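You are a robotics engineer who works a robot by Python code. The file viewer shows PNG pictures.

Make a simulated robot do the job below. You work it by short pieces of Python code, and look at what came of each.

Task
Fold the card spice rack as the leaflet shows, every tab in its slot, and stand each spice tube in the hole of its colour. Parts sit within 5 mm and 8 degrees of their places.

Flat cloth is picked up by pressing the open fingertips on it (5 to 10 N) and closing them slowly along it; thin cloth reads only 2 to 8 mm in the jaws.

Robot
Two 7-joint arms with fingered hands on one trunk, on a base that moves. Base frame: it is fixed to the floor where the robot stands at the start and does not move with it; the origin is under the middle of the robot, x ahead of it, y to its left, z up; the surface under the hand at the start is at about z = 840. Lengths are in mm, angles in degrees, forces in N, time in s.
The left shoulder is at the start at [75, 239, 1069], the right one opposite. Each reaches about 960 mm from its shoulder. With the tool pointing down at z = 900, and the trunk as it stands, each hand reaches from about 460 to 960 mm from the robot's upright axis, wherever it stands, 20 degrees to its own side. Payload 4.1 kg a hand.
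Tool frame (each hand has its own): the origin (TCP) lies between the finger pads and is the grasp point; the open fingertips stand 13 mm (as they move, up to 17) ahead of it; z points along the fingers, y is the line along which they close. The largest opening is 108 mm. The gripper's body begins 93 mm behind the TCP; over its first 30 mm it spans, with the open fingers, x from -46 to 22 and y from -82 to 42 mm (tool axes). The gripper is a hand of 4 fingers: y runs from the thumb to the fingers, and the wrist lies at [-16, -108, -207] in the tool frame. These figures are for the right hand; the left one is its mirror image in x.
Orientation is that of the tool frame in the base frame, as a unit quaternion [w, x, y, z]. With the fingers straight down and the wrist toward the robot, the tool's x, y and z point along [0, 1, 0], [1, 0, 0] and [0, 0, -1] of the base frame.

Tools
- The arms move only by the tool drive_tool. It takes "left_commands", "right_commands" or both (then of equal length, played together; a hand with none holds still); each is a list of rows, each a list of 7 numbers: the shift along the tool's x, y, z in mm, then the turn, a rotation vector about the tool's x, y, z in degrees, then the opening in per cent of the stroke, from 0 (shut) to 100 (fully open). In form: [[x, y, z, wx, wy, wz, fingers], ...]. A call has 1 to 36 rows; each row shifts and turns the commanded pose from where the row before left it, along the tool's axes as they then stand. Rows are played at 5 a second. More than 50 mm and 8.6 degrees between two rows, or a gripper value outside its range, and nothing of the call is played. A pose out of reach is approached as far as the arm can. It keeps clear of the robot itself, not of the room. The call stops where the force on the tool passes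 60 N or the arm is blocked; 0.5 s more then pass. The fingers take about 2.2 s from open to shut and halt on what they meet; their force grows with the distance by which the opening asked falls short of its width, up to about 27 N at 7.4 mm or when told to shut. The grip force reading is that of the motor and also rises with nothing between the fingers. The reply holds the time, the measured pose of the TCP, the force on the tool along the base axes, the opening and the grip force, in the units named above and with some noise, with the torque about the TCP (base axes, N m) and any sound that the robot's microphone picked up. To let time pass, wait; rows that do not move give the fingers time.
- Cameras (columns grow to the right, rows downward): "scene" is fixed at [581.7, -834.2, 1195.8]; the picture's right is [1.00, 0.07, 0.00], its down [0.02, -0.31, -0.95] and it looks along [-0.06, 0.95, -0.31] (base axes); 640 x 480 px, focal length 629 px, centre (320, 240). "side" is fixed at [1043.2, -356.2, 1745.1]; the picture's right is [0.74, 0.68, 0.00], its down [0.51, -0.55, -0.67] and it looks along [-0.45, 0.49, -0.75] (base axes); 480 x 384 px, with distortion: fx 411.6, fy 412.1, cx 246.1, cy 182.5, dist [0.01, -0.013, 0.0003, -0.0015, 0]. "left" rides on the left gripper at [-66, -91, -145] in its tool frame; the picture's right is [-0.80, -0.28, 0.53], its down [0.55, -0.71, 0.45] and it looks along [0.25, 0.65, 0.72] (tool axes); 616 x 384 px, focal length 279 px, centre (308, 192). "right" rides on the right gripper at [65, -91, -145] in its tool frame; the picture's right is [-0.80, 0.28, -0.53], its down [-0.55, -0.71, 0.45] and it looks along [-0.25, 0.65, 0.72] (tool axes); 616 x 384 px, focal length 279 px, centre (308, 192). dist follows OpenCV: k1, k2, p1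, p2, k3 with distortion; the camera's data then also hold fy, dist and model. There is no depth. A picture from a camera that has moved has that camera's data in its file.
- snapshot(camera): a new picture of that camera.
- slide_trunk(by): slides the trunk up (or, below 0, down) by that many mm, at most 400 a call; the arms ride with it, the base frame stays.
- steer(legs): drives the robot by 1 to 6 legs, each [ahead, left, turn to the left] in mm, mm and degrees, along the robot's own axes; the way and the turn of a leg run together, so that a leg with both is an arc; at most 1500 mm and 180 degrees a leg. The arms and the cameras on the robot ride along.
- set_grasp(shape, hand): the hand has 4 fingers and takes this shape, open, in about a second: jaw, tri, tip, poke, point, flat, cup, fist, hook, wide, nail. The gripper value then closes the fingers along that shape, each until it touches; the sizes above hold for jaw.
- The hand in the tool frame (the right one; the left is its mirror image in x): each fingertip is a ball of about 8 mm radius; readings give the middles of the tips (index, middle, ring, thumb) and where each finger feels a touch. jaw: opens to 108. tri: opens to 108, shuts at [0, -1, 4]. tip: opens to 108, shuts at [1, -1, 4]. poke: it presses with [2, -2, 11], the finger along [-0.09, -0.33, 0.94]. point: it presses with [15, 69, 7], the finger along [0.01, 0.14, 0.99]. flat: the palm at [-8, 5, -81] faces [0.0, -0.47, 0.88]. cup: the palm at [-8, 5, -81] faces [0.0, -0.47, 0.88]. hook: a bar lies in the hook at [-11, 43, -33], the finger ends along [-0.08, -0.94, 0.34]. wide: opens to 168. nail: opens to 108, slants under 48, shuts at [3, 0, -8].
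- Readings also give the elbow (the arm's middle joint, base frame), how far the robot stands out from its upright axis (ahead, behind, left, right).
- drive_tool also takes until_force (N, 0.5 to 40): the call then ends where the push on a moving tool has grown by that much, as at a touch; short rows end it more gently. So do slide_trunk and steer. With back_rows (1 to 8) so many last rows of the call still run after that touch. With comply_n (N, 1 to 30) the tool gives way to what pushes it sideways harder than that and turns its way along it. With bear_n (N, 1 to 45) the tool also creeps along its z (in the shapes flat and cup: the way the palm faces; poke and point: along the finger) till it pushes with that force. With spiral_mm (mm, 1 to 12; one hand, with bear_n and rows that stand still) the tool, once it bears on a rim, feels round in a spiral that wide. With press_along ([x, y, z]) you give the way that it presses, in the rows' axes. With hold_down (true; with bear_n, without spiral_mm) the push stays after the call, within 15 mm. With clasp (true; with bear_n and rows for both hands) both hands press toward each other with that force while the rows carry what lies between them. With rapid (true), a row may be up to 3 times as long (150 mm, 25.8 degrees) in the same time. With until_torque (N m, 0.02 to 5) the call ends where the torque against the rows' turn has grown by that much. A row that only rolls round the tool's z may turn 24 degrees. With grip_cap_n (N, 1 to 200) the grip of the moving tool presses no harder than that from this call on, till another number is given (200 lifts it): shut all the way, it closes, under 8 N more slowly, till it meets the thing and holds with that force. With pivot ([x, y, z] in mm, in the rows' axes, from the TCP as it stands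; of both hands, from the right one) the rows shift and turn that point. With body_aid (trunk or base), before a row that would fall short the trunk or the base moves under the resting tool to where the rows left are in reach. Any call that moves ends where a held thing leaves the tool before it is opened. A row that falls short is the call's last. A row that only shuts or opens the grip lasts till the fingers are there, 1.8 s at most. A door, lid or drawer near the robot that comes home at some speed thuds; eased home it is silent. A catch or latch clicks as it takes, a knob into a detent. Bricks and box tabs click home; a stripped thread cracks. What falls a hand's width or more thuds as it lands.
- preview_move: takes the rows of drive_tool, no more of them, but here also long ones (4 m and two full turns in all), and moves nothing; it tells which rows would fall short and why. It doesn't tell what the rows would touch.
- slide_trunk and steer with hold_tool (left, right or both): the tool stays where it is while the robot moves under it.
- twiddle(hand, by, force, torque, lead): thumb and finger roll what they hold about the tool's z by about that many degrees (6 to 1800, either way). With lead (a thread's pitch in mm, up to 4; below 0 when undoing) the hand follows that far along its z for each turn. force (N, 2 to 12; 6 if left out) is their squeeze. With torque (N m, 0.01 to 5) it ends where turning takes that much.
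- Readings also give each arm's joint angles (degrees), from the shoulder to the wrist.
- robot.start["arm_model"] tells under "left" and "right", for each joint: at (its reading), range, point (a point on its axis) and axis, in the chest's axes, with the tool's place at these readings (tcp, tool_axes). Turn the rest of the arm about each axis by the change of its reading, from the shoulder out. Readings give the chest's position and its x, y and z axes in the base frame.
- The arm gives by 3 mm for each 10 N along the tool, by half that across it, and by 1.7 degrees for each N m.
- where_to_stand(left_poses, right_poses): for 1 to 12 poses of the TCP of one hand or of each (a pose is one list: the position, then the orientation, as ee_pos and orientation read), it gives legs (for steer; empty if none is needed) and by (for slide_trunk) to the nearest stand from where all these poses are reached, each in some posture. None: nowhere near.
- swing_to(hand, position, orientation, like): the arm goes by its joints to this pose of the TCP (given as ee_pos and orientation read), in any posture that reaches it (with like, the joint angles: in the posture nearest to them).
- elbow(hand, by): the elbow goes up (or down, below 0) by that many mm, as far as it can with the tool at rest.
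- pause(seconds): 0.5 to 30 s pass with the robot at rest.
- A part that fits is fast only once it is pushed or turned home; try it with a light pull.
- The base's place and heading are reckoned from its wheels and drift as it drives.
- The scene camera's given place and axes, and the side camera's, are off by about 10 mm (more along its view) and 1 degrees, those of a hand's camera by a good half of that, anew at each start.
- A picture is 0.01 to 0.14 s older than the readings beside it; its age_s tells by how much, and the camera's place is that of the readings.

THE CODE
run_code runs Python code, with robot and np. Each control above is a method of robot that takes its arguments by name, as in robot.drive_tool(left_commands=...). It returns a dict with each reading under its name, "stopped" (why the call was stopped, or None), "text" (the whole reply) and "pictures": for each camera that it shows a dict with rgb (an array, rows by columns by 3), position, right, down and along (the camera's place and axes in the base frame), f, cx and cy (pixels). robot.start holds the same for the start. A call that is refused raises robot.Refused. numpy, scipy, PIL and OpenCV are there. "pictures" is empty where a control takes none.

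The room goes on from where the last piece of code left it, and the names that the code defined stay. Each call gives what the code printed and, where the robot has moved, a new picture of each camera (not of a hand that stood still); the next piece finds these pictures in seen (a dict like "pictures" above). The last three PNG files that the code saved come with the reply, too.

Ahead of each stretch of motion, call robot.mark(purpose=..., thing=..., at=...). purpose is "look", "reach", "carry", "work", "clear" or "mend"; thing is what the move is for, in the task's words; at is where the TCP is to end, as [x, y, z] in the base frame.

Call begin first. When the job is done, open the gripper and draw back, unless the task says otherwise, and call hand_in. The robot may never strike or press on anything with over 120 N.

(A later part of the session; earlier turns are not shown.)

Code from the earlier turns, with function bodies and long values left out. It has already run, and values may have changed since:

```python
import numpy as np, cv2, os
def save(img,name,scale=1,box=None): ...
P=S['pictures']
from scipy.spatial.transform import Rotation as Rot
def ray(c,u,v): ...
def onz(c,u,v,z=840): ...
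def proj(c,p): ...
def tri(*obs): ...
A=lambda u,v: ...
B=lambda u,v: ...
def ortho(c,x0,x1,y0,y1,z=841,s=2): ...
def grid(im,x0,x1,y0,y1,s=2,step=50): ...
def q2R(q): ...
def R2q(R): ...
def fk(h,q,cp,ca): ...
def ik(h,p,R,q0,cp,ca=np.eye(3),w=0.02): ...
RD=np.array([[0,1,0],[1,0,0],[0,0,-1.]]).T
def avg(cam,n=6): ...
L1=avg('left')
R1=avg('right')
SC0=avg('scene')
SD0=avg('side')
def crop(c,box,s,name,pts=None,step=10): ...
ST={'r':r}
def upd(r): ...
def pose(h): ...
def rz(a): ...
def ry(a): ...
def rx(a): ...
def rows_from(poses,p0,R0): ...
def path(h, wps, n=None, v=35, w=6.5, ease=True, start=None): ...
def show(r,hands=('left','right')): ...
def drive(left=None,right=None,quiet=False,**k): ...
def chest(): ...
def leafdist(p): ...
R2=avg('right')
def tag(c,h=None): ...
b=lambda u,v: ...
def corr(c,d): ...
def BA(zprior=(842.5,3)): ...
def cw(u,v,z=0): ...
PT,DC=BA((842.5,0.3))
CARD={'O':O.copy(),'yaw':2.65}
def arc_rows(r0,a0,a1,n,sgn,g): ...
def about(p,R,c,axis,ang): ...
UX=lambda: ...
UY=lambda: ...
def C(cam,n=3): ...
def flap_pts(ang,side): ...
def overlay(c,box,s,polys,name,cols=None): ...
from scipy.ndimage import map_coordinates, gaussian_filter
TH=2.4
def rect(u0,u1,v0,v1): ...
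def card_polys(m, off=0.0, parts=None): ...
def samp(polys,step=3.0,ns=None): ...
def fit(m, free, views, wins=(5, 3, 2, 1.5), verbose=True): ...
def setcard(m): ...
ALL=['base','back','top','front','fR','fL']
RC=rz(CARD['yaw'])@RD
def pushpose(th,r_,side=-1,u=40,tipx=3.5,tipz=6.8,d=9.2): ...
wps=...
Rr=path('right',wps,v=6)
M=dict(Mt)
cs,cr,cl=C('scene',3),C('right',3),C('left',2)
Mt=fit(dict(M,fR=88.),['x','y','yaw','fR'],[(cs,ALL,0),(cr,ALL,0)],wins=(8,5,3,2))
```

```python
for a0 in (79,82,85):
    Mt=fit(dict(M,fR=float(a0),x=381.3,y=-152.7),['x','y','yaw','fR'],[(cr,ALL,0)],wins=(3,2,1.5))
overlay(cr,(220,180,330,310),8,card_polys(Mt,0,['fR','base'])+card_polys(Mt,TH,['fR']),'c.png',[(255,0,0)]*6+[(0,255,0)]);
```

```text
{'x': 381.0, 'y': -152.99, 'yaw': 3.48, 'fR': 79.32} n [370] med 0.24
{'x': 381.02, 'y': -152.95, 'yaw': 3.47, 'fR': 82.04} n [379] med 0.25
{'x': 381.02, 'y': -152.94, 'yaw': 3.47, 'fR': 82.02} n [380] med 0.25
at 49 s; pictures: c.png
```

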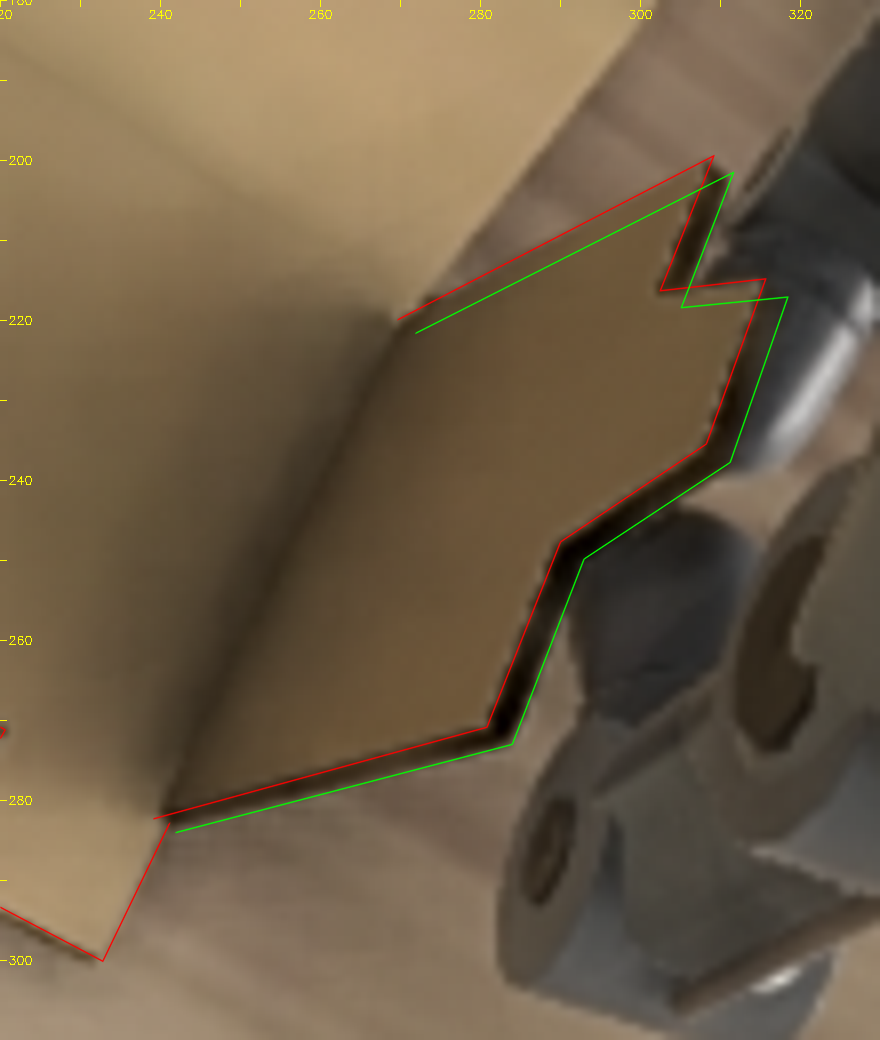

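```python
M=dict(Mt);setcard(M)
r=drive(right=[[-4.5,0,0,0,0,0,6]]*2+[[0,0,0,0,0,0,6]])
cr=C('right',3)
for a0 in (76,79,82):
    Mt=fit(dict(M,fR=float(a0)),['x','y','yaw','fR'],[(cr,ALL,0)],wins=(3,2,1.5))
overlay(cr,(200,170,330,310),7,card_polys(Mt,0,['fR','base'])+card_polys(Mt,TH,['fR']),'c.png',[(255,0,0)]*6+[(0,255,0)]);
```

```text
t 50.0 stopped None
right [ 430.4 -304.6  882.5] z [-0.0, -0.0, -1.0] F [-0.1, 0.5, -0.4] w 5.7 g 0.0 elbow [202.3, -619.1, 1195.5] q [79.1, 55.8, -81.3, 104.3, -126.5, 63.3, -106.9]
   tips [[441.1, -300.7, 890.1], [426.9, -314.2, 933.3], [425.1, -332.0, 942.1], [418.2, -303.8, 892.0]]
  > left_still pressing with: 8
  > left_touch: [[-5.1, 22.7, -0.4], -, -, [-4.0, -22.0, -1.2]]
  > right joints allow a turn about the tool's z of: [310.0, -40.0]
{'x': 380.25, 'y': -151.54, 'yaw': 3.28, 'fR': 71.69} n [363] med 0.24
{'x': 380.24, 'y': -151.59, 'yaw': 3.29, 'fR': 76.23} n [327] med 0.24
{'x': 380.24, 'y': -151.59, 'yaw': 3.29, 'fR': 79.33} n [326] med 0.24
at 50 s; pictures: scene, right, side, c.png
```

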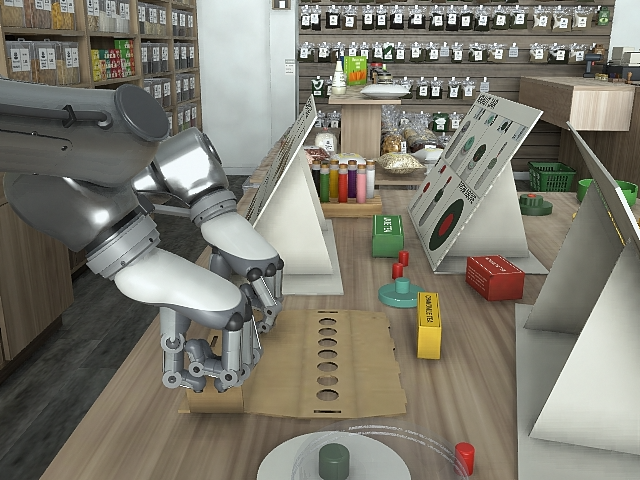

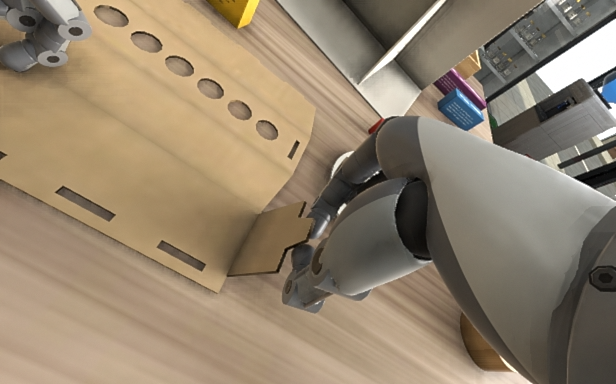

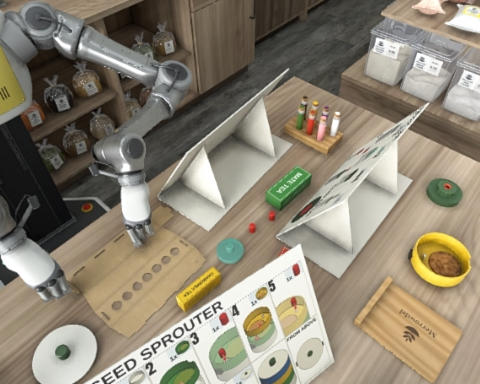

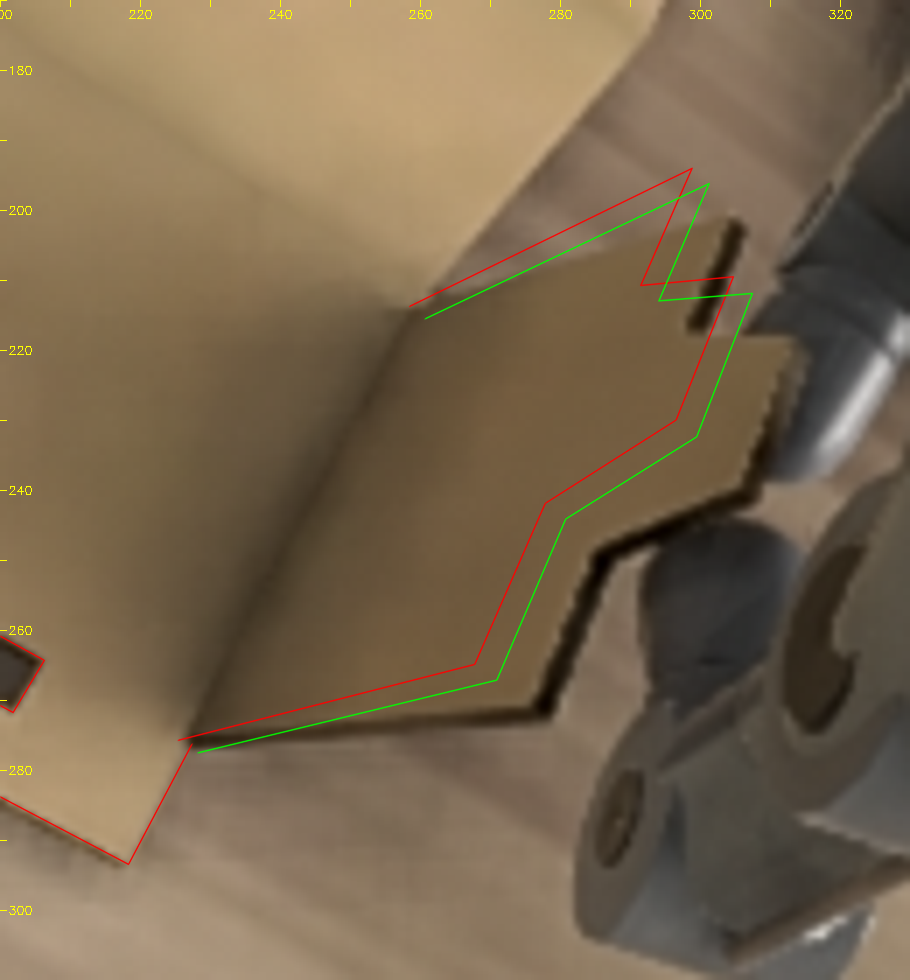

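```python
def scan(m,key,vals,views,**k):
    # coarse search on edge strength, then fit
    best=[]
    G=[]
    for c,parts,off in views:
        im=gaussian_filter(c['rgb'].astype(float),(0.8,0.8,0));G.append(im)
    for a in vals:
        s=0
        for (c,parts,off),im in zip(views,G):
            Pp,T,_=samp(card_polys(dict(m,**{key:a}),off,parts));uv=proj(c,Pp);t=proj(c,Pp+T*1e-3)-uv;t/=np.linalg.norm(t,axis=1)[:,None];n=np.c_[-t[:,1],t[:,0]]
            f=lambda q:np.stack([map_coordinates(im[...,k],[q[:,1]-.5,q[:,0]-.5],order=1,mode='nearest') for k in range(3)],-1)
            s+=np.sqrt(np.linalg.norm(f(uv+n*.7)-f(uv-n*.7),axis=1)).mean()
        best.append(s)
    i=np.argsort(best)[::-1][:4];print('scan',key,[(float(vals[j]),round(best[j],2)) for j in i]);return float(vals[i[0]])
M=dict(Mt,x=381.2,y=-152.3,yaw=3.35);setcard(M)
robot.mark(purpose="work",thing="crease the right end flap further",at=pushpose(130,44).tolist())
pp=lambda t,r_:pushpose(t,r_,tipx=3.2,tipz=8.4,d=9.7)
wps=[(pp(t,r_),RC,4) for t,r_ in((80,46),(100,44),(115,44),(130,44))]
r=drive(right=path('right',wps,v=8)+[[0]*6+[4]]*2)
cs,cr=C('scene',2),C('right',3)
Mt=fit(M,['x','y','yaw'],[(cr,['base','top','back','front'],0)])
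Mt['fR']=scan(Mt,'fR',np.arange(112,142,.5),[(cr,['fR'],TH)])
overlay(cr,(200,170,360,350),6,card_polys(Mt,0,['fR','base'])+card_polys(Mt,TH,['fR']),'c.png',[(255,0,0)]*6+[(0,255,0)]);
```

```text
t 52.3 stopped None
right [ 427.9 -256.6  873.2] z [0.01, 0.0, -1.0] F [0.3, -0.7, 1.8] w 4.6 g 0.0 elbow [223.3, -583.1, 1184.0] q [79.7, 49.0, -81.1, 103.0, -129.3, 67.3, -101.9]
   tips [[437.9, -253.3, 880.7], [423.9, -266.2, 924.0], [421.8, -284.0, 932.7], [417.0, -254.8, 881.7]]
  > left_mean force: [0.64, 1.21, 7.53]
  > left_still pressing with: 8
  > left_touch: [[-4.4, 21.8, -1.2], -, -, [-3.7, -22.5, -1.6]]
  > right_mean force: [0.72, -1.36, 0.82]
  > right_touch: [[7.3, 6.9, 0.7], -, -, -]
  > right joints allow a turn about the tool's z of: [300.0, -40.0]
{'x': 380.88, 'y': -153.08, 'yaw': 3.36} n [322] med 0.25
scan fR [(131.0, np.float64(4.7)), (131.5, np.float64(4.48)), (130.5, np.float64(4.27)), (133.5, np.float64(4.16))]
at 52 s; pictures: scene, right, side, c.png
```

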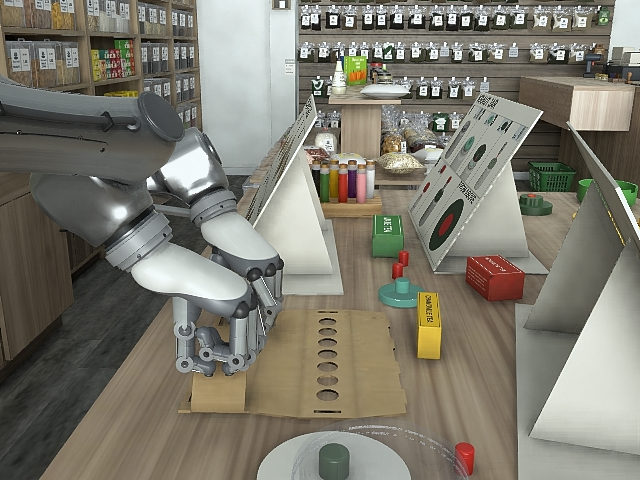

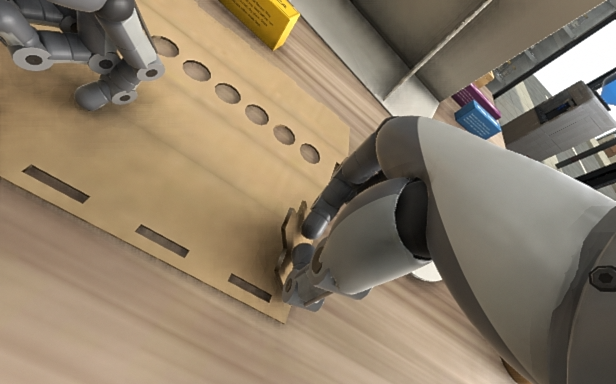

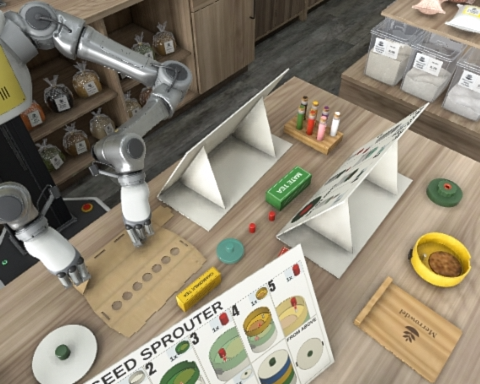

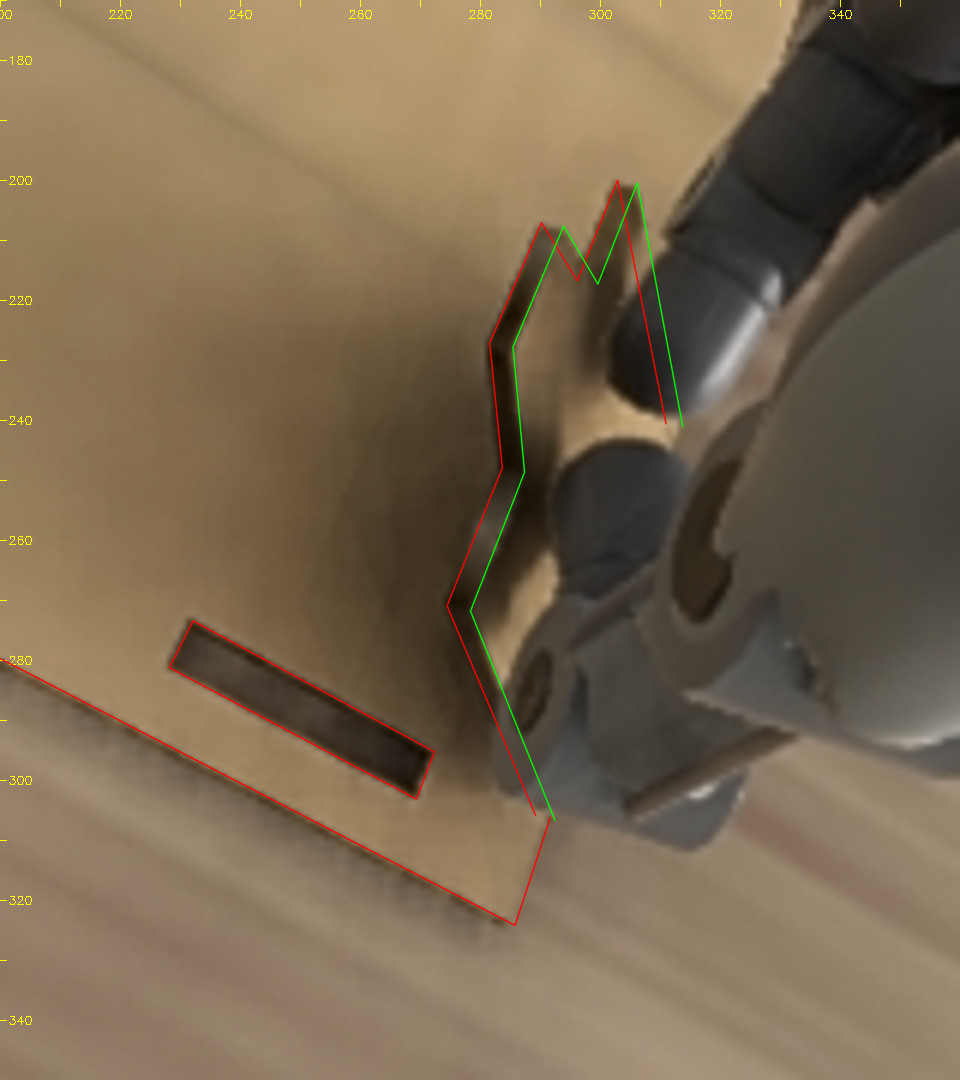

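```python
M=dict(Mt);setcard(M)
robot.mark(purpose="clear",thing="right end flap",at=cw(40,-148,885).tolist())
r=drive(right=path('right',[(cw(40,-125,880),RC,4),(cw(40,-149,884),RC,4)],v=9)+[[0]*6+[4]])
def meas_flap(cam,key,lo,hi,box,base=['base','top','back','front'],s=7):
    c=C(cam,3)
    m=fit(M,['x','y','yaw'],[(c,base,0)])
    vals=np.arange(lo,hi,.25);sc_=[]
    im=gaussian_filter(c['rgb'].astype(float),(0.6,0.6,0)).sum(-1)
    for a in vals:
        tot=0
        for off,wt in((-1.2,.5),(TH/2,-1),(TH+1.2,.5)):
            pl=card_polys(dict(m,**{key:a}),off,[key])[0][1:7];uv=proj(c,samp([pl],1.0)[0]);tot+=wt*np.log(map_coordinates(im,[uv[:,1]-.5,uv[:,0]-.5],order=1,mode='nearest')+20).mean()
        sc_.append(tot)
    m[key]=float(vals[np.argmax(sc_)]);print(key,m[key],round(max(sc_),2))
    overlay(c,box,s,card_polys(m,0,[key,'base'])+card_polys(m,TH,[key]),'c.png',[(255,0,0)]*6+[(0,255,0)])
    return m
Mt=meas_flap('right','fR',70,105,(200,170,340,320))
```

```text
t 54.1 stopped None
right [ 430.5 -300.6  883.7] z [-0.01, -0.0, -1.0] F [-0.4, 0.8, -0.5] w 3.8 g 0.0 elbow [203.8, -618.2, 1193.0] q [79.2, 55.3, -81.0, 104.2, -126.4, 63.8, -106.7]
   tips [[440.6, -297.2, 891.0], [427.3, -310.2, 934.5], [425.5, -328.1, 943.3], [419.7, -299.0, 892.4]]
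  > left_still pressing with: 8
  > left_touch: [[-5.2, 22.1, -1.4], -, -, [-4.3, -21.8, -1.3]]
  > right joints allow a turn about the tool's z of: [310.0, -40.0]
{'x': 381.78, 'y': -153.39, 'yaw': 3.42} n [325] med 0.24
fR 86.75 0.56
at 54 s; pictures: scene, right, side, c.png
```

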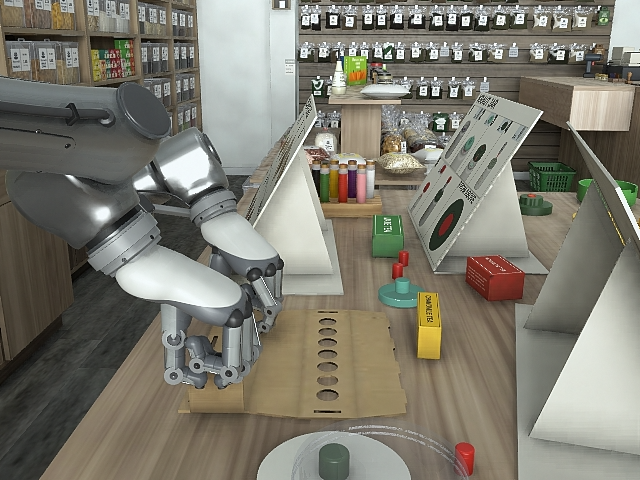

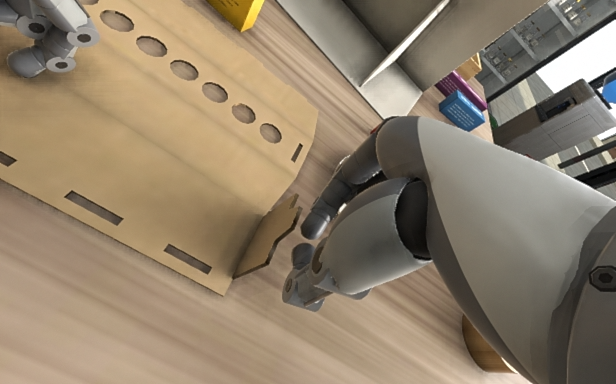

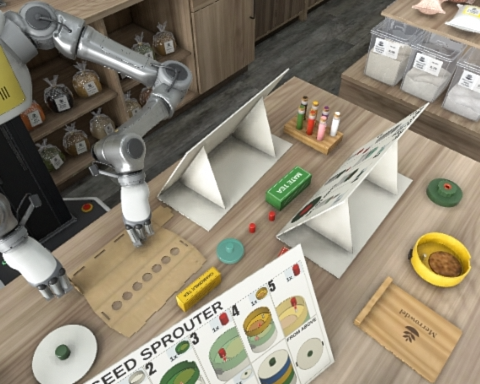

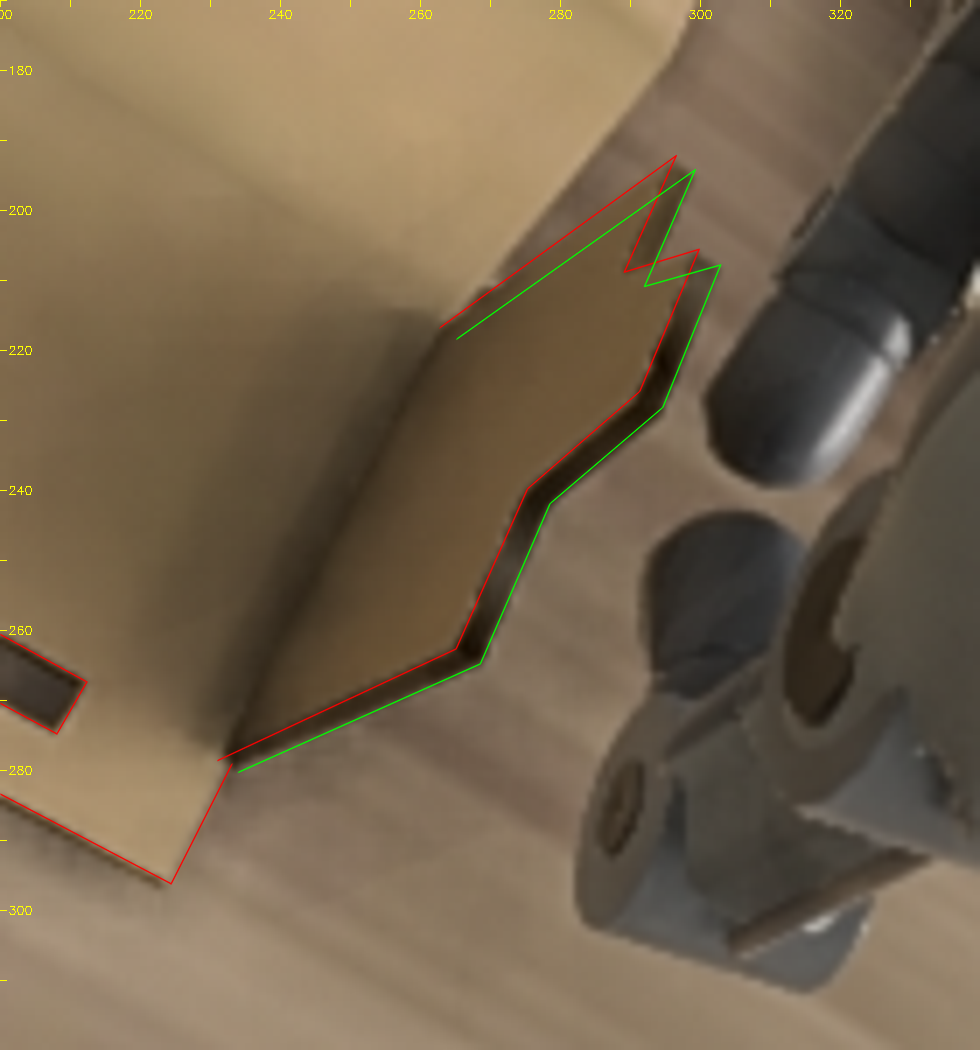

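```python
robot.mark(purpose="work",thing="crease the right end flap to stand upright",at=pp(134.5,44).tolist())
wps=[(pp(t,r_),RC,4) for t,r_ in((95,45),(115,44),(134.5,44))]
r=drive(right=path('right',wps,v=9)+[[0]*6+[4]]*2)
Mt=meas_flap('right','fR',125,145,(200,170,340,320))
robot.mark(purpose="clear",thing="right end flap",at=cw(40,-146,892).tolist())
r=drive(right=path('right',[(cw(40,-125,882),RC,4),(cw(40,-146,892),RC,4)],v=9)+[[0]*6+[4]])
Mt=meas_flap('right','fR',70,105,(200,170,340,330))
```

```text
t 56.2 stopped None
right [ 426.5 -255.3  872.7] z [-0.01, -0.0, -1.0] F [-0.4, -1.5, 0.7] w 4.7 g 0.1 elbow [224.7, -581.1, 1182.3] q [79.6, 48.8, -81.0, 102.8, -128.8, 67.3, -102.5]
   tips [[436.6, -252.1, 881.3], [423.3, -264.9, 923.5], [421.5, -282.8, 932.3], [415.7, -253.7, 881.4]]
  > left_mean force: [0.23, 1.48, 7.8]
  > left_still pressing with: 8
  > left_touch: [[-4.7, 22.1, -0.8], -, -, [-4.3, -22.4, -0.8]]
  > right_mean force: [0.03, -1.17, 0.31]
  > right_touch: [[7.5, 6.8, 1.2], -, -, [6.9, -7.4, 0.8]]
  > right joints allow a turn about the tool's z of: [300.0, -40.0]
{'x': 382.03, 'y': -152.28, 'yaw': 3.41} n [313] med 0.25
fR 134.25 0.41
t 58.3 stopped None
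right [ 428.  -294.6  892.1] z [0.0, 0.0, -1.0] F [-0.1, -0.8, 0.5] w 3.8 g 0.0 elbow [204.6, -615.6, 1200.1] q [79.9, 55.0, -80.6, 105.0, -126.6, 65.2, -105.5]
   tips [[437.9, -291.3, 899.4], [424.2, -304.3, 942.9], [422.2, -322.1, 951.6], [417.2, -292.9, 900.7]]
  > left_still pressing with: 8
  > left_touch: [[-5.6, 22.1, -1.5], -, -, [-4.3, -21.9, -1.6]]
  > right joints allow a turn about the tool's z of: [310.0, -40.0]
{'x': 381.58, 'y': -152.7, 'yaw': 3.44} n [335] med 0.24
fR 93.0 0.52
at 58 s; pictures: scene, right, side, c.png
```

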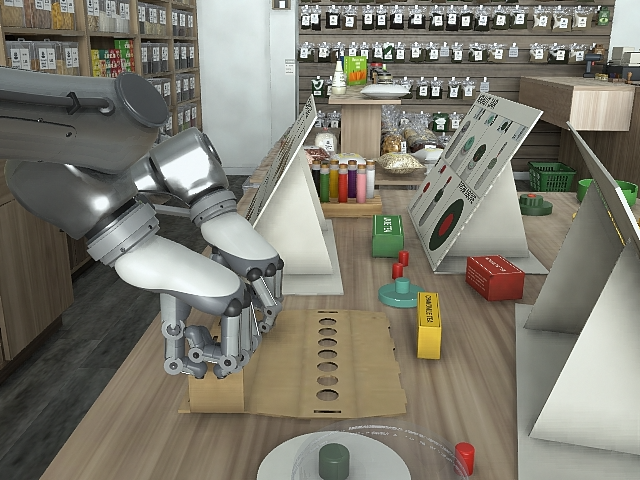

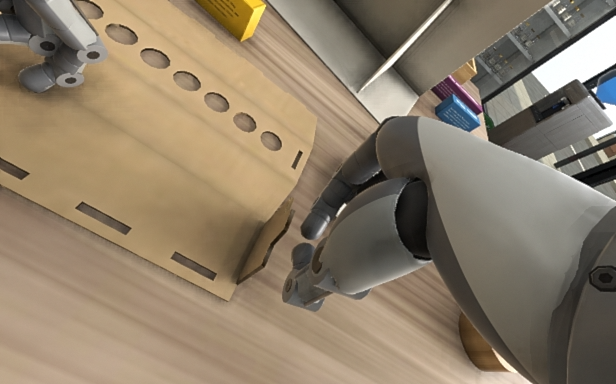

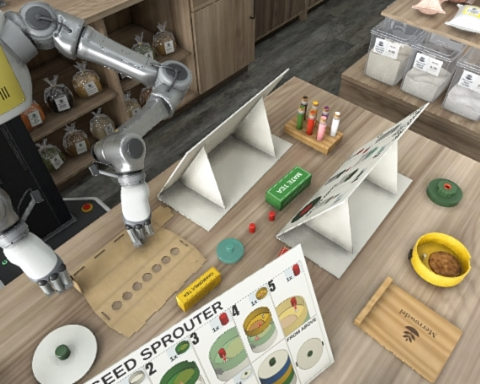

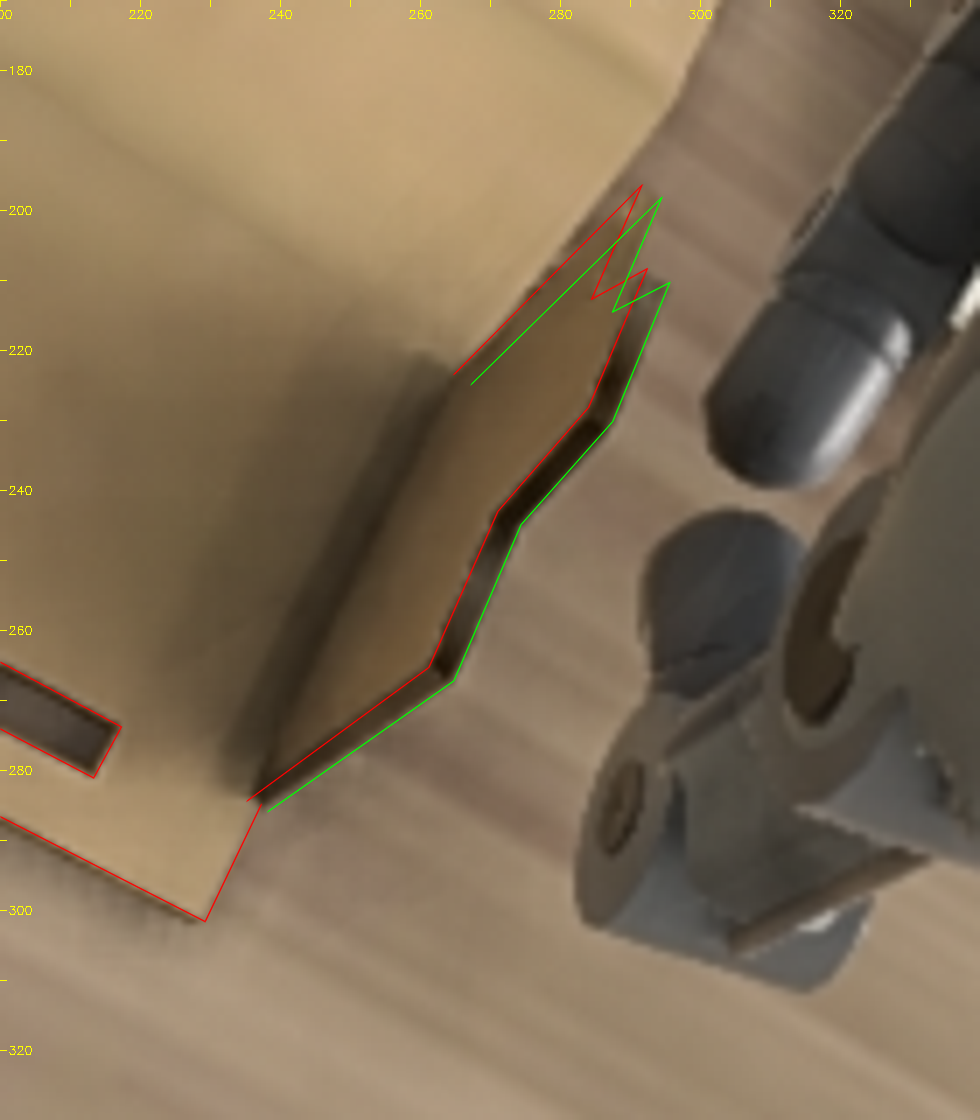

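```python
M=dict(Mt);setcard(M)
r1=corr(R1,DC['right']);s0=corr(SC0,DC['scene']);l1=corr(L1,DC['left']);d0=corr(SD0,DC['side']);r2=corr(R2,DC['right'])
print('leaf bottom',tri((r1,78,298),(s0,217,294),(l1,581,185)),onz(r1,78,298,840))
print('leaf top R',tri((r1,180,83),(s0,316,116),(l1,495,16)))
print('leaf top L',tri((corr(P['left'],DC['left']),382,259),(s0,312,95),(d0,289,69)))
print('leaf bottom L',onz(l1,366,328,841))
print('plate far',tri((r1,160,183.5),(s0,343.5,293)))
print('edge',onz(r1,0,348,840),onz(r1,80,376,840),onz(s0,40,480,840),onz(s0,217,230,840),onz(l1,400,348,840),onz(l1,616,215,840))
bx=(280,720,-480,120)
a=grid(ortho(d0,*bx,z=842,s=2.2),*bx,s=2.2,step=50);save(a,'a.png')
a=grid(ortho(s0,*bx,z=842,s=2.2),*bx,s=2.2,step=50);save(a,'b.png')
```

```text
leaf bottom (array([356.6,  32.5, 843.4]), [0.9, 1.9, 2.6]) [357.4  33.8 840. ]
leaf top R (array([ 503.2,   47. , 1103.5]), [1.6, 1.0, 2.5])
leaf top L (array([ 464.5,  466.2, 1100.6]), [1.0, 1.7, 1.9])
leaf bottom L [314.2 450.9 841. ]
plate far (array([545.1,  52. , 843.3]), [0.2, 0.2])
edge [289.3  60.6 840. ] [291.2 -22.3 840. ] [ 302.  -387.3  840. ] [278.3 381.5 840. ] [263.1 408.9 840. ] [295.9  34.3 840. ]
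at 58 s; pictures: a.png, b.png
```

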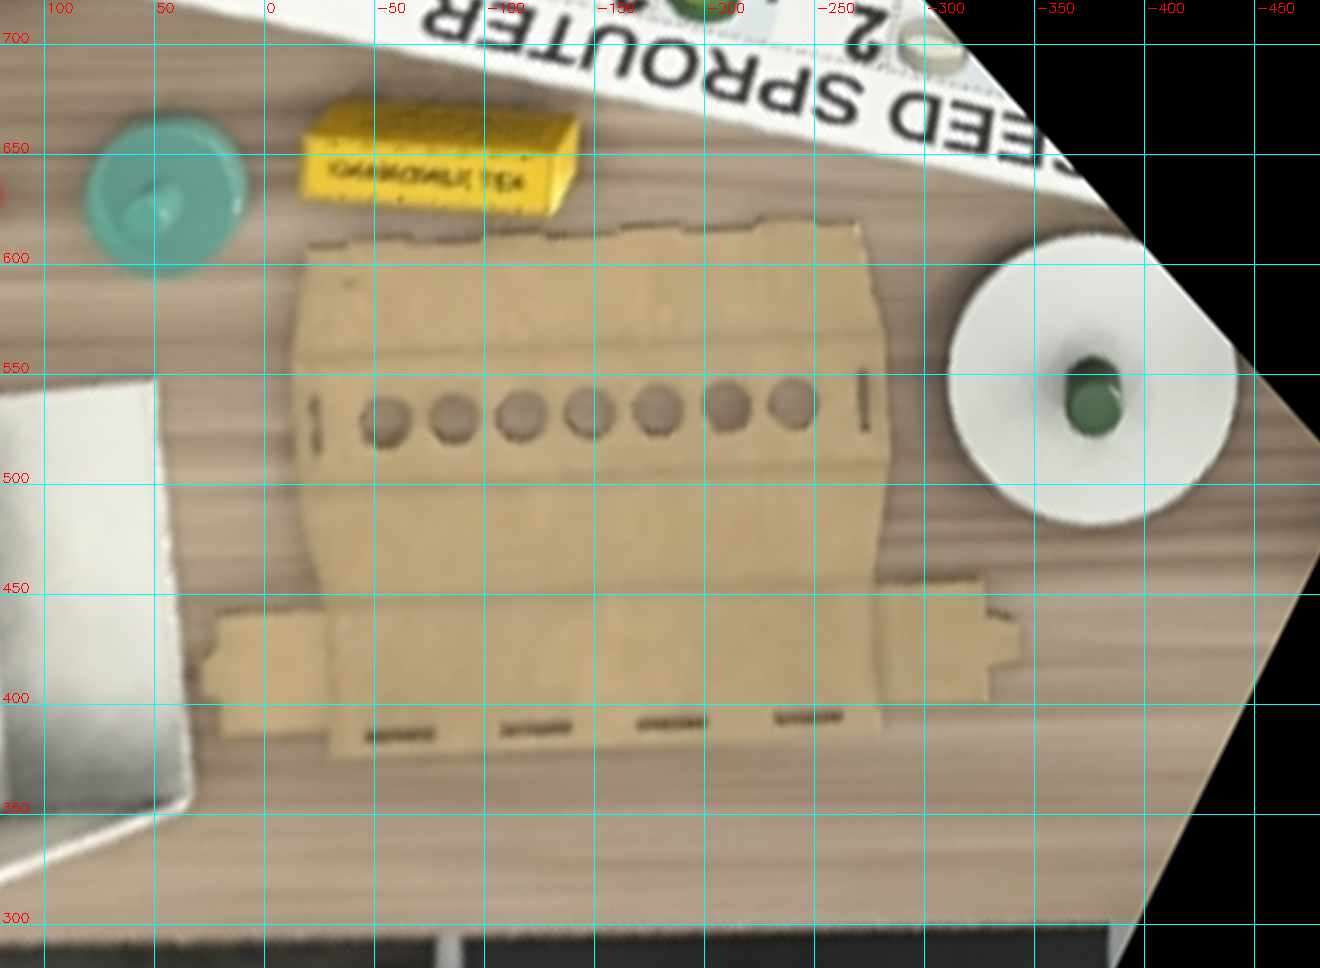

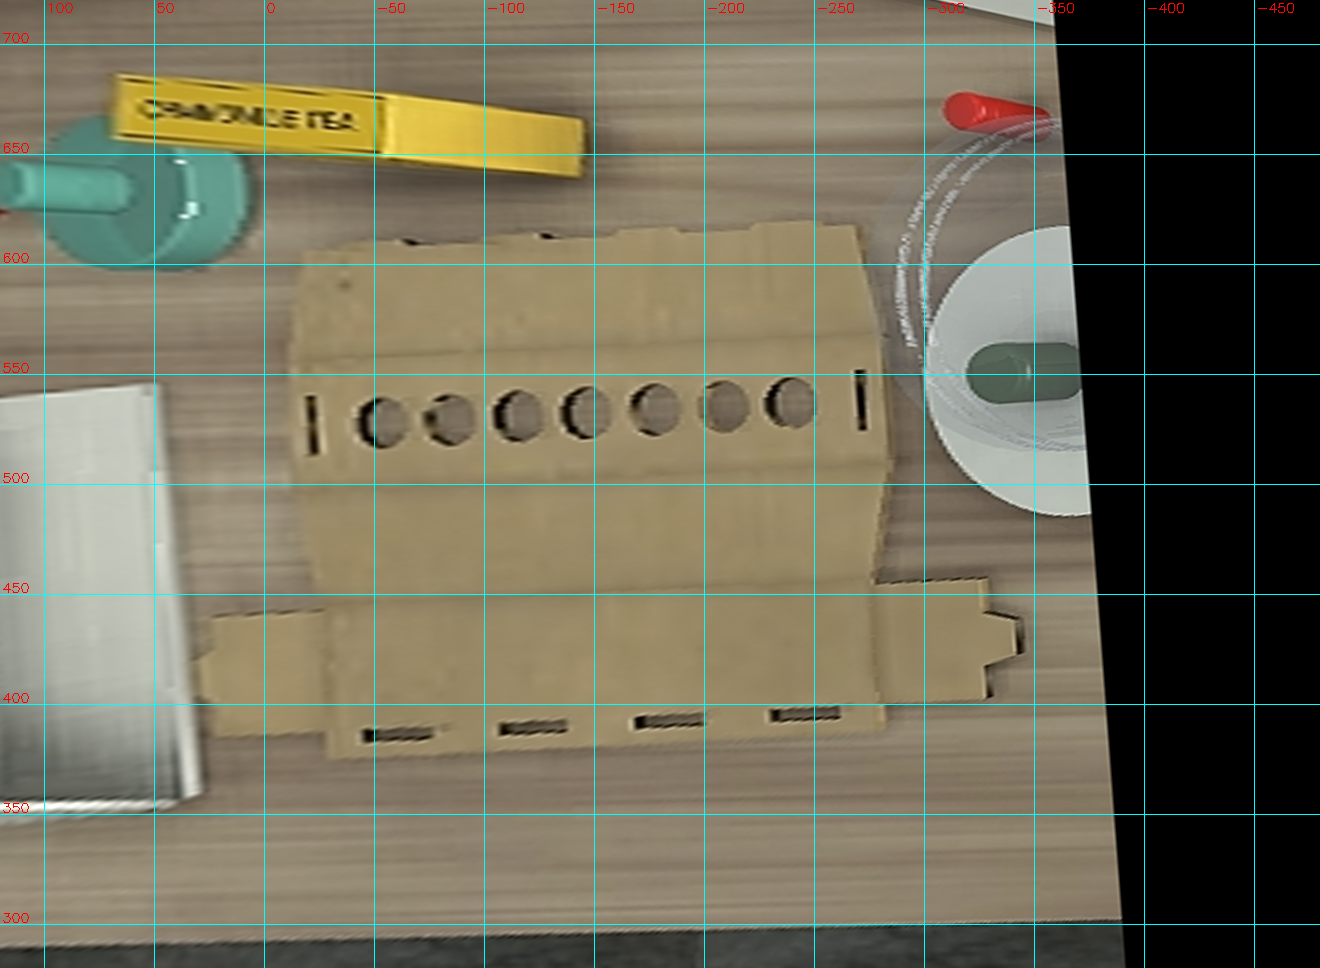

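```python
cs=C('scene',2);p,R=pose('right')
def totool(c,u,v,xt):
    o,d=ray(c,u,v);o=R.T@(o-p);d=R.T@d;return o+d*(xt-o[0])/d[0]
for nm,uv,xt in(('ring PIP',(228,365),-42),('ring MCP',(233,313),-40),('ring DIP',(196,359),-38),('thumb IP',(173,368),-8),('thumb MP',(173,332),-8),('palm',(165,292),-50),('palm2',(125,270),-45),('idx PIP',(254,345),0)):
    print(nm,totool(cs,*uv,xt))
crop(cs,(80,200,290,420),5,'a.png')
HANDL=np.array([[44,28,-20],[44,38,-30],[50,45,-75],[50,48,-90],[51,20,-115],[51,-30,-130],[51,-70,-140],[40,0,-25],[38,-15,-50],[10,50,-55],[5,40,-20],[15,-55,-15],[60,-108,-207]],float)
def leafdist(p):
    o=np.array([357,33,843.]);a=np.array([-41,418,0.]);b=np.array([146,14,260.])
    s=np.clip((p-o)@a/(a@a),0,1);t=np.clip((p-o)@b/(b@b),0,1)
    return np.linalg.norm(p-(o+s*a+t*b))
def dens(Pt):
    return np.array([a*(1-t)+b*t for i,a in enumerate(Pt) for b in Pt[i:] for t in(0,.25,.5,.75)])
HD=dens(HANDL)
def clear(x,y,yaw):
    m=dict(M,x=x,y=y,yaw=yaw);pts=samp(card_polys(m,0,['back','top','front']),6)[0]
    lid=np.linalg.norm(pts[:,:2]-[552,-379],axis=1).min()-66
    b=card_polys(m,0,['base'])[0];edge=min(q[0]-(292-0.026*q[1]) for q in b)
    T=np.array([x,y,841])+rz(yaw)@[40,178,0];Rr=rz(yaw)@RD
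    return round(lid),round(edge),round(min(leafdist(T+Rr@h) for h in HD)),T.round()
for x,y,yaw in((340,-175,8),(335,-185,8),(330,-190,6),(330,-200,8),(335,-200,10),(325,-200,5),(340,-205,12),(330,-210,8)):
    print(x,y,yaw,clear(x,y,yaw))
```

```text
ring PIP [-42.   26.6 -35.5]
ring MCP [-40.   32.7 -84. ]
ring DIP [-38.   -2.1 -38.9]
thumb IP [ -8.  -31.5 -13.5]
thumb MP [ -8.  -28.9 -50.5]
palm [ -50.   -21.5 -106.9]
palm2 [ -45.   -54.8 -124.3]
idx PIP [  0.   44.3 -33.9]
340 -175 8 (31, 29, 0, array([355.,   7., 841.]))
335 -185 8 (22, 24, 0, array([350.,  -3., 841.]))
330 -190 6 (13, 23, 0, array([351.,  -9., 841.]))
330 -200 8 (9, 19, 3, array([345., -18., 841.]))
335 -200 10 (13, 19, 2, array([343., -18., 841.]))
325 -200 5 (2, 20, 5, array([349., -19., 841.]))
340 -205 12 (14, 20, 6, array([342., -23., 841.]))
330 -210 8 (-1, 18, 13, array([345., -28., 841.]))
at 58 s; pictures: a.png
```

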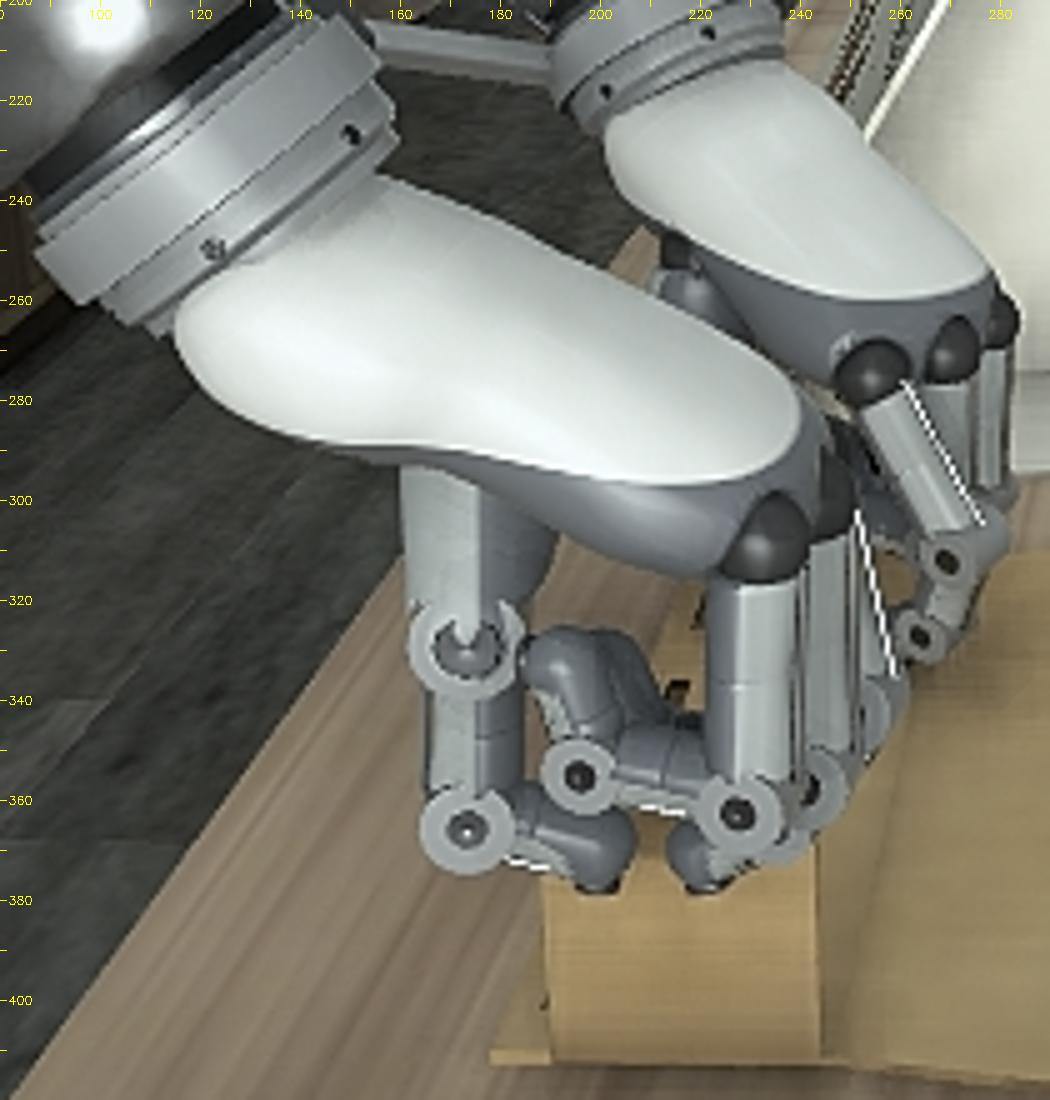

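```python
HANDL=np.array([[44,27,-26],[44,36,-35],[48,43,-84],[50,45,-95],[51,20,-115],[51,-30,-130],[51,-70,-140],[40,-2,-30],[38,-15,-55],[10,54,-35],[5,40,-15],[12,-55,-10],[60,-108,-207]],float)
HD=dens(HANDL)
def hclear(p,R): return round(min(leafdist(p+R@h) for h in HD))
TG=(336,-203,15)
for t in np.linspace(0,1,6):
    s=t**1.6
    print(clear(M['x']+(TG[0]-M['x'])*t,M['y']+(TG[1]-M['y'])*s,M['yaw']+(TG[2]-M['yaw'])*t))
cw2=lambda u,v,z:np.array([TG[0],TG[1],z])+rz(TG[2])@[u,v,0]
R15=rz(15)@RD
print([hclear(cw2(40,v,z),R15) for v in(183,198) for z in(841,860,885)])
cp,ca=chest();q=np.array(ST['r']['left_joint angles'])
for a in(0,16,32,48):
    p_,R_=about(cw2(40,183,841),R15,cw2(40,124.7,841.5),rz(15)[:,0],a)
    q,e=ik('left',p_,R_,q,cp,ca);print(a,p_,q,round(e,1),fk('left',q,cp,ca)[2][3])
Lr=path('left',[([418,-82,875],rz(-30)@RD,35),([365,-65,885],rz(-5)@RD,35),(cw2(40,183,880),R15,35)],v=20)
p_,R_=pose('left');o=[]
for row in Lr:
    p_=p_+R_@row[:3];R_=R_@Rot.from_rotvec(np.radians(row[3:6])).as_matrix();o.append(hclear(p_,R_))
print(o)
ex=rows_from([(cw2(40,183,841),R15,35)]+[(*about(cw2(40,183,841),R15,cw2(40,124.7,841.5),rz(15)[:,0],a),35) for a in np.arange(8,49,8)],p_,R_)
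print(robot.preview_move(left_commands=Lr+ex)['text'])
```

```text
(35, 81, 0, array([411.,  27., 841.]))
(39, 67, 1, array([394.,  25., 841.]))
(38, 53, 0, array([378.,  18., 841.]))
(36, 38, 0, array([362.,   7., 841.]))
(31, 24, 1, array([345.,  -5., 841.]))
(25, 10, 18, array([329., -21., 841.]))
[16, 24, 34, 10, 18, 28]
0 [327.3 -15.9 841. ] [  35.7   39.7  -56.9  131.5   15.3 -107.2   86.9] 0.0 [105.5 272.5 938.2]
16 [327.8 -17.9 857.1] [  61.3   43.5  -80.6  130.1   34.8 -113.   103.3] 0.0 [ 201.2  253.8 1064.3]
32 [329.5 -24.2 872. ] [  81.9   37.1  -98.1  125.    54.5 -113.   110.9] 0.0 [ 254.1  180.3 1164.6]
48 [332.2 -34.2 884.5] [  93.7   26.4 -108.5  116.6   69.6 -113.   109.3] 0.0 [ 270.5   91.8 1215.9]
[56, 61, 64, 68, 69, 68, 63, 54, 43, 36, 35, 32]
every row is in reach
left fingertips at the last pose, as now bent (base frame): [[358.0, -34.0, 885.0], [336.0, -65.0, 922.0], [332.0, -62.0, 941.0], [308.0, -47.0, 887.0]]
at 58 s; pictures: scene, side
```

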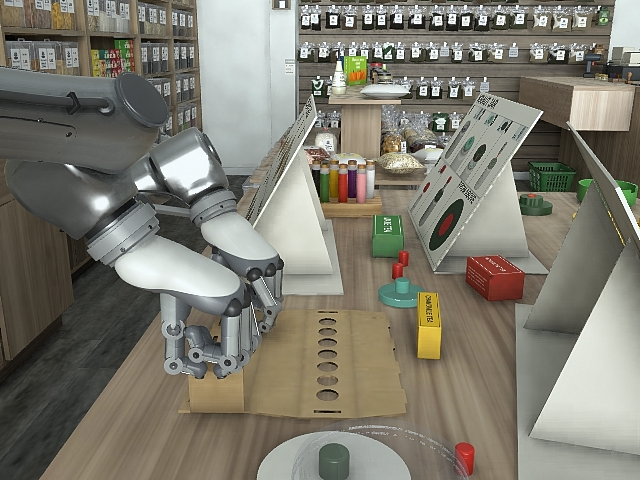

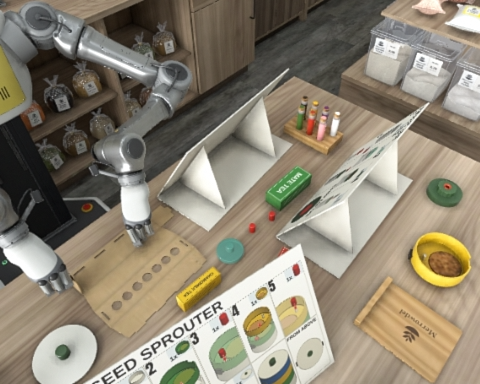

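```python
TG=(337,-213,15);print(clear(*TG))
robot.mark(purpose="reach",thing="base of the card spice rack",at=cw(40,-55,856).tolist())
upd(robot.set_grasp(shape="tip",hand="right"))
RH=rz(35)@RD
Rr=path('right',[(cw(40,-146,930),rz(10)@RD,75),(cw(40,-85,935),rz(25)@RD,45),(cw(40,-55,900),RH,35),(cw(40,-55,868),RH,35)],n=16)
Lr=path('left',[([418,-82,875],rz(-30)@RD,35),([365,-65,885],rz(-5)@RD,35),(cw2(40,183,885),R15,35)],n=16)
r=drive(left=Lr,right=Rr)
print(r['right_fingertips'])
Mt=meas_flap('right','fR',70,105,(200,170,340,330))
```

```text
(15, 10, 24, array([330., -31., 841.]))
t 60.2 stopped stopped in row 3 (left hand): the held thing left the tool; the commanded pose is now the measured one
left [419.  -80.1 854.5] z [0.0, -0.0, -1.0] F [0.1, 0.2, -0.2] w 38.2 g 0.1 elbow [162.8, 285.8, 1016.6] q [49.7, 45.2, -59.6, 117.4, 38.7, -68.7, 48.1]
   tips [[440.2, -94.7, 862.9], [420.6, -68.2, 905.6], [427.9, -53.4, 914.4], [396.0, -65.3, 863.7]]
right [ 430.7 -294.9  895.8] z [0.0, -0.0, -1.0] F [-0.6, 0.8, 1.3] w 63.3 g 0.0 elbow [202.2, -615.2, 1200.3] q [80.2, 55.5, -80.4, 104.9, -125.7, 64.7, -106.9]
   tips [[471.1, -291.9, 891.7], [427.1, -304.5, 946.6], [425.4, -322.3, 955.4], [397.4, -299.8, 892.4]]
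  > left joints allow a turn about the tool's z of: [210.0, -100.0]
  > right joints allow a turn about the tool's z of: [310.0, -40.0]
  > stopped in row 3 (left hand): the held thing left the tool; the commanded pose is now the measured one
[[0.4, 40.5, 4.2], [-9.4, -4.1, -50.8], [-27.1, -7.0, -59.6], [-2.8, -33.6, 3.4]]
{'x': 380.74, 'y': -152.44, 'yaw': 3.51} n [333] med 0.25
fR 93.0 0.26
at 60 s; pictures: scene, right, left, side, c.png
```

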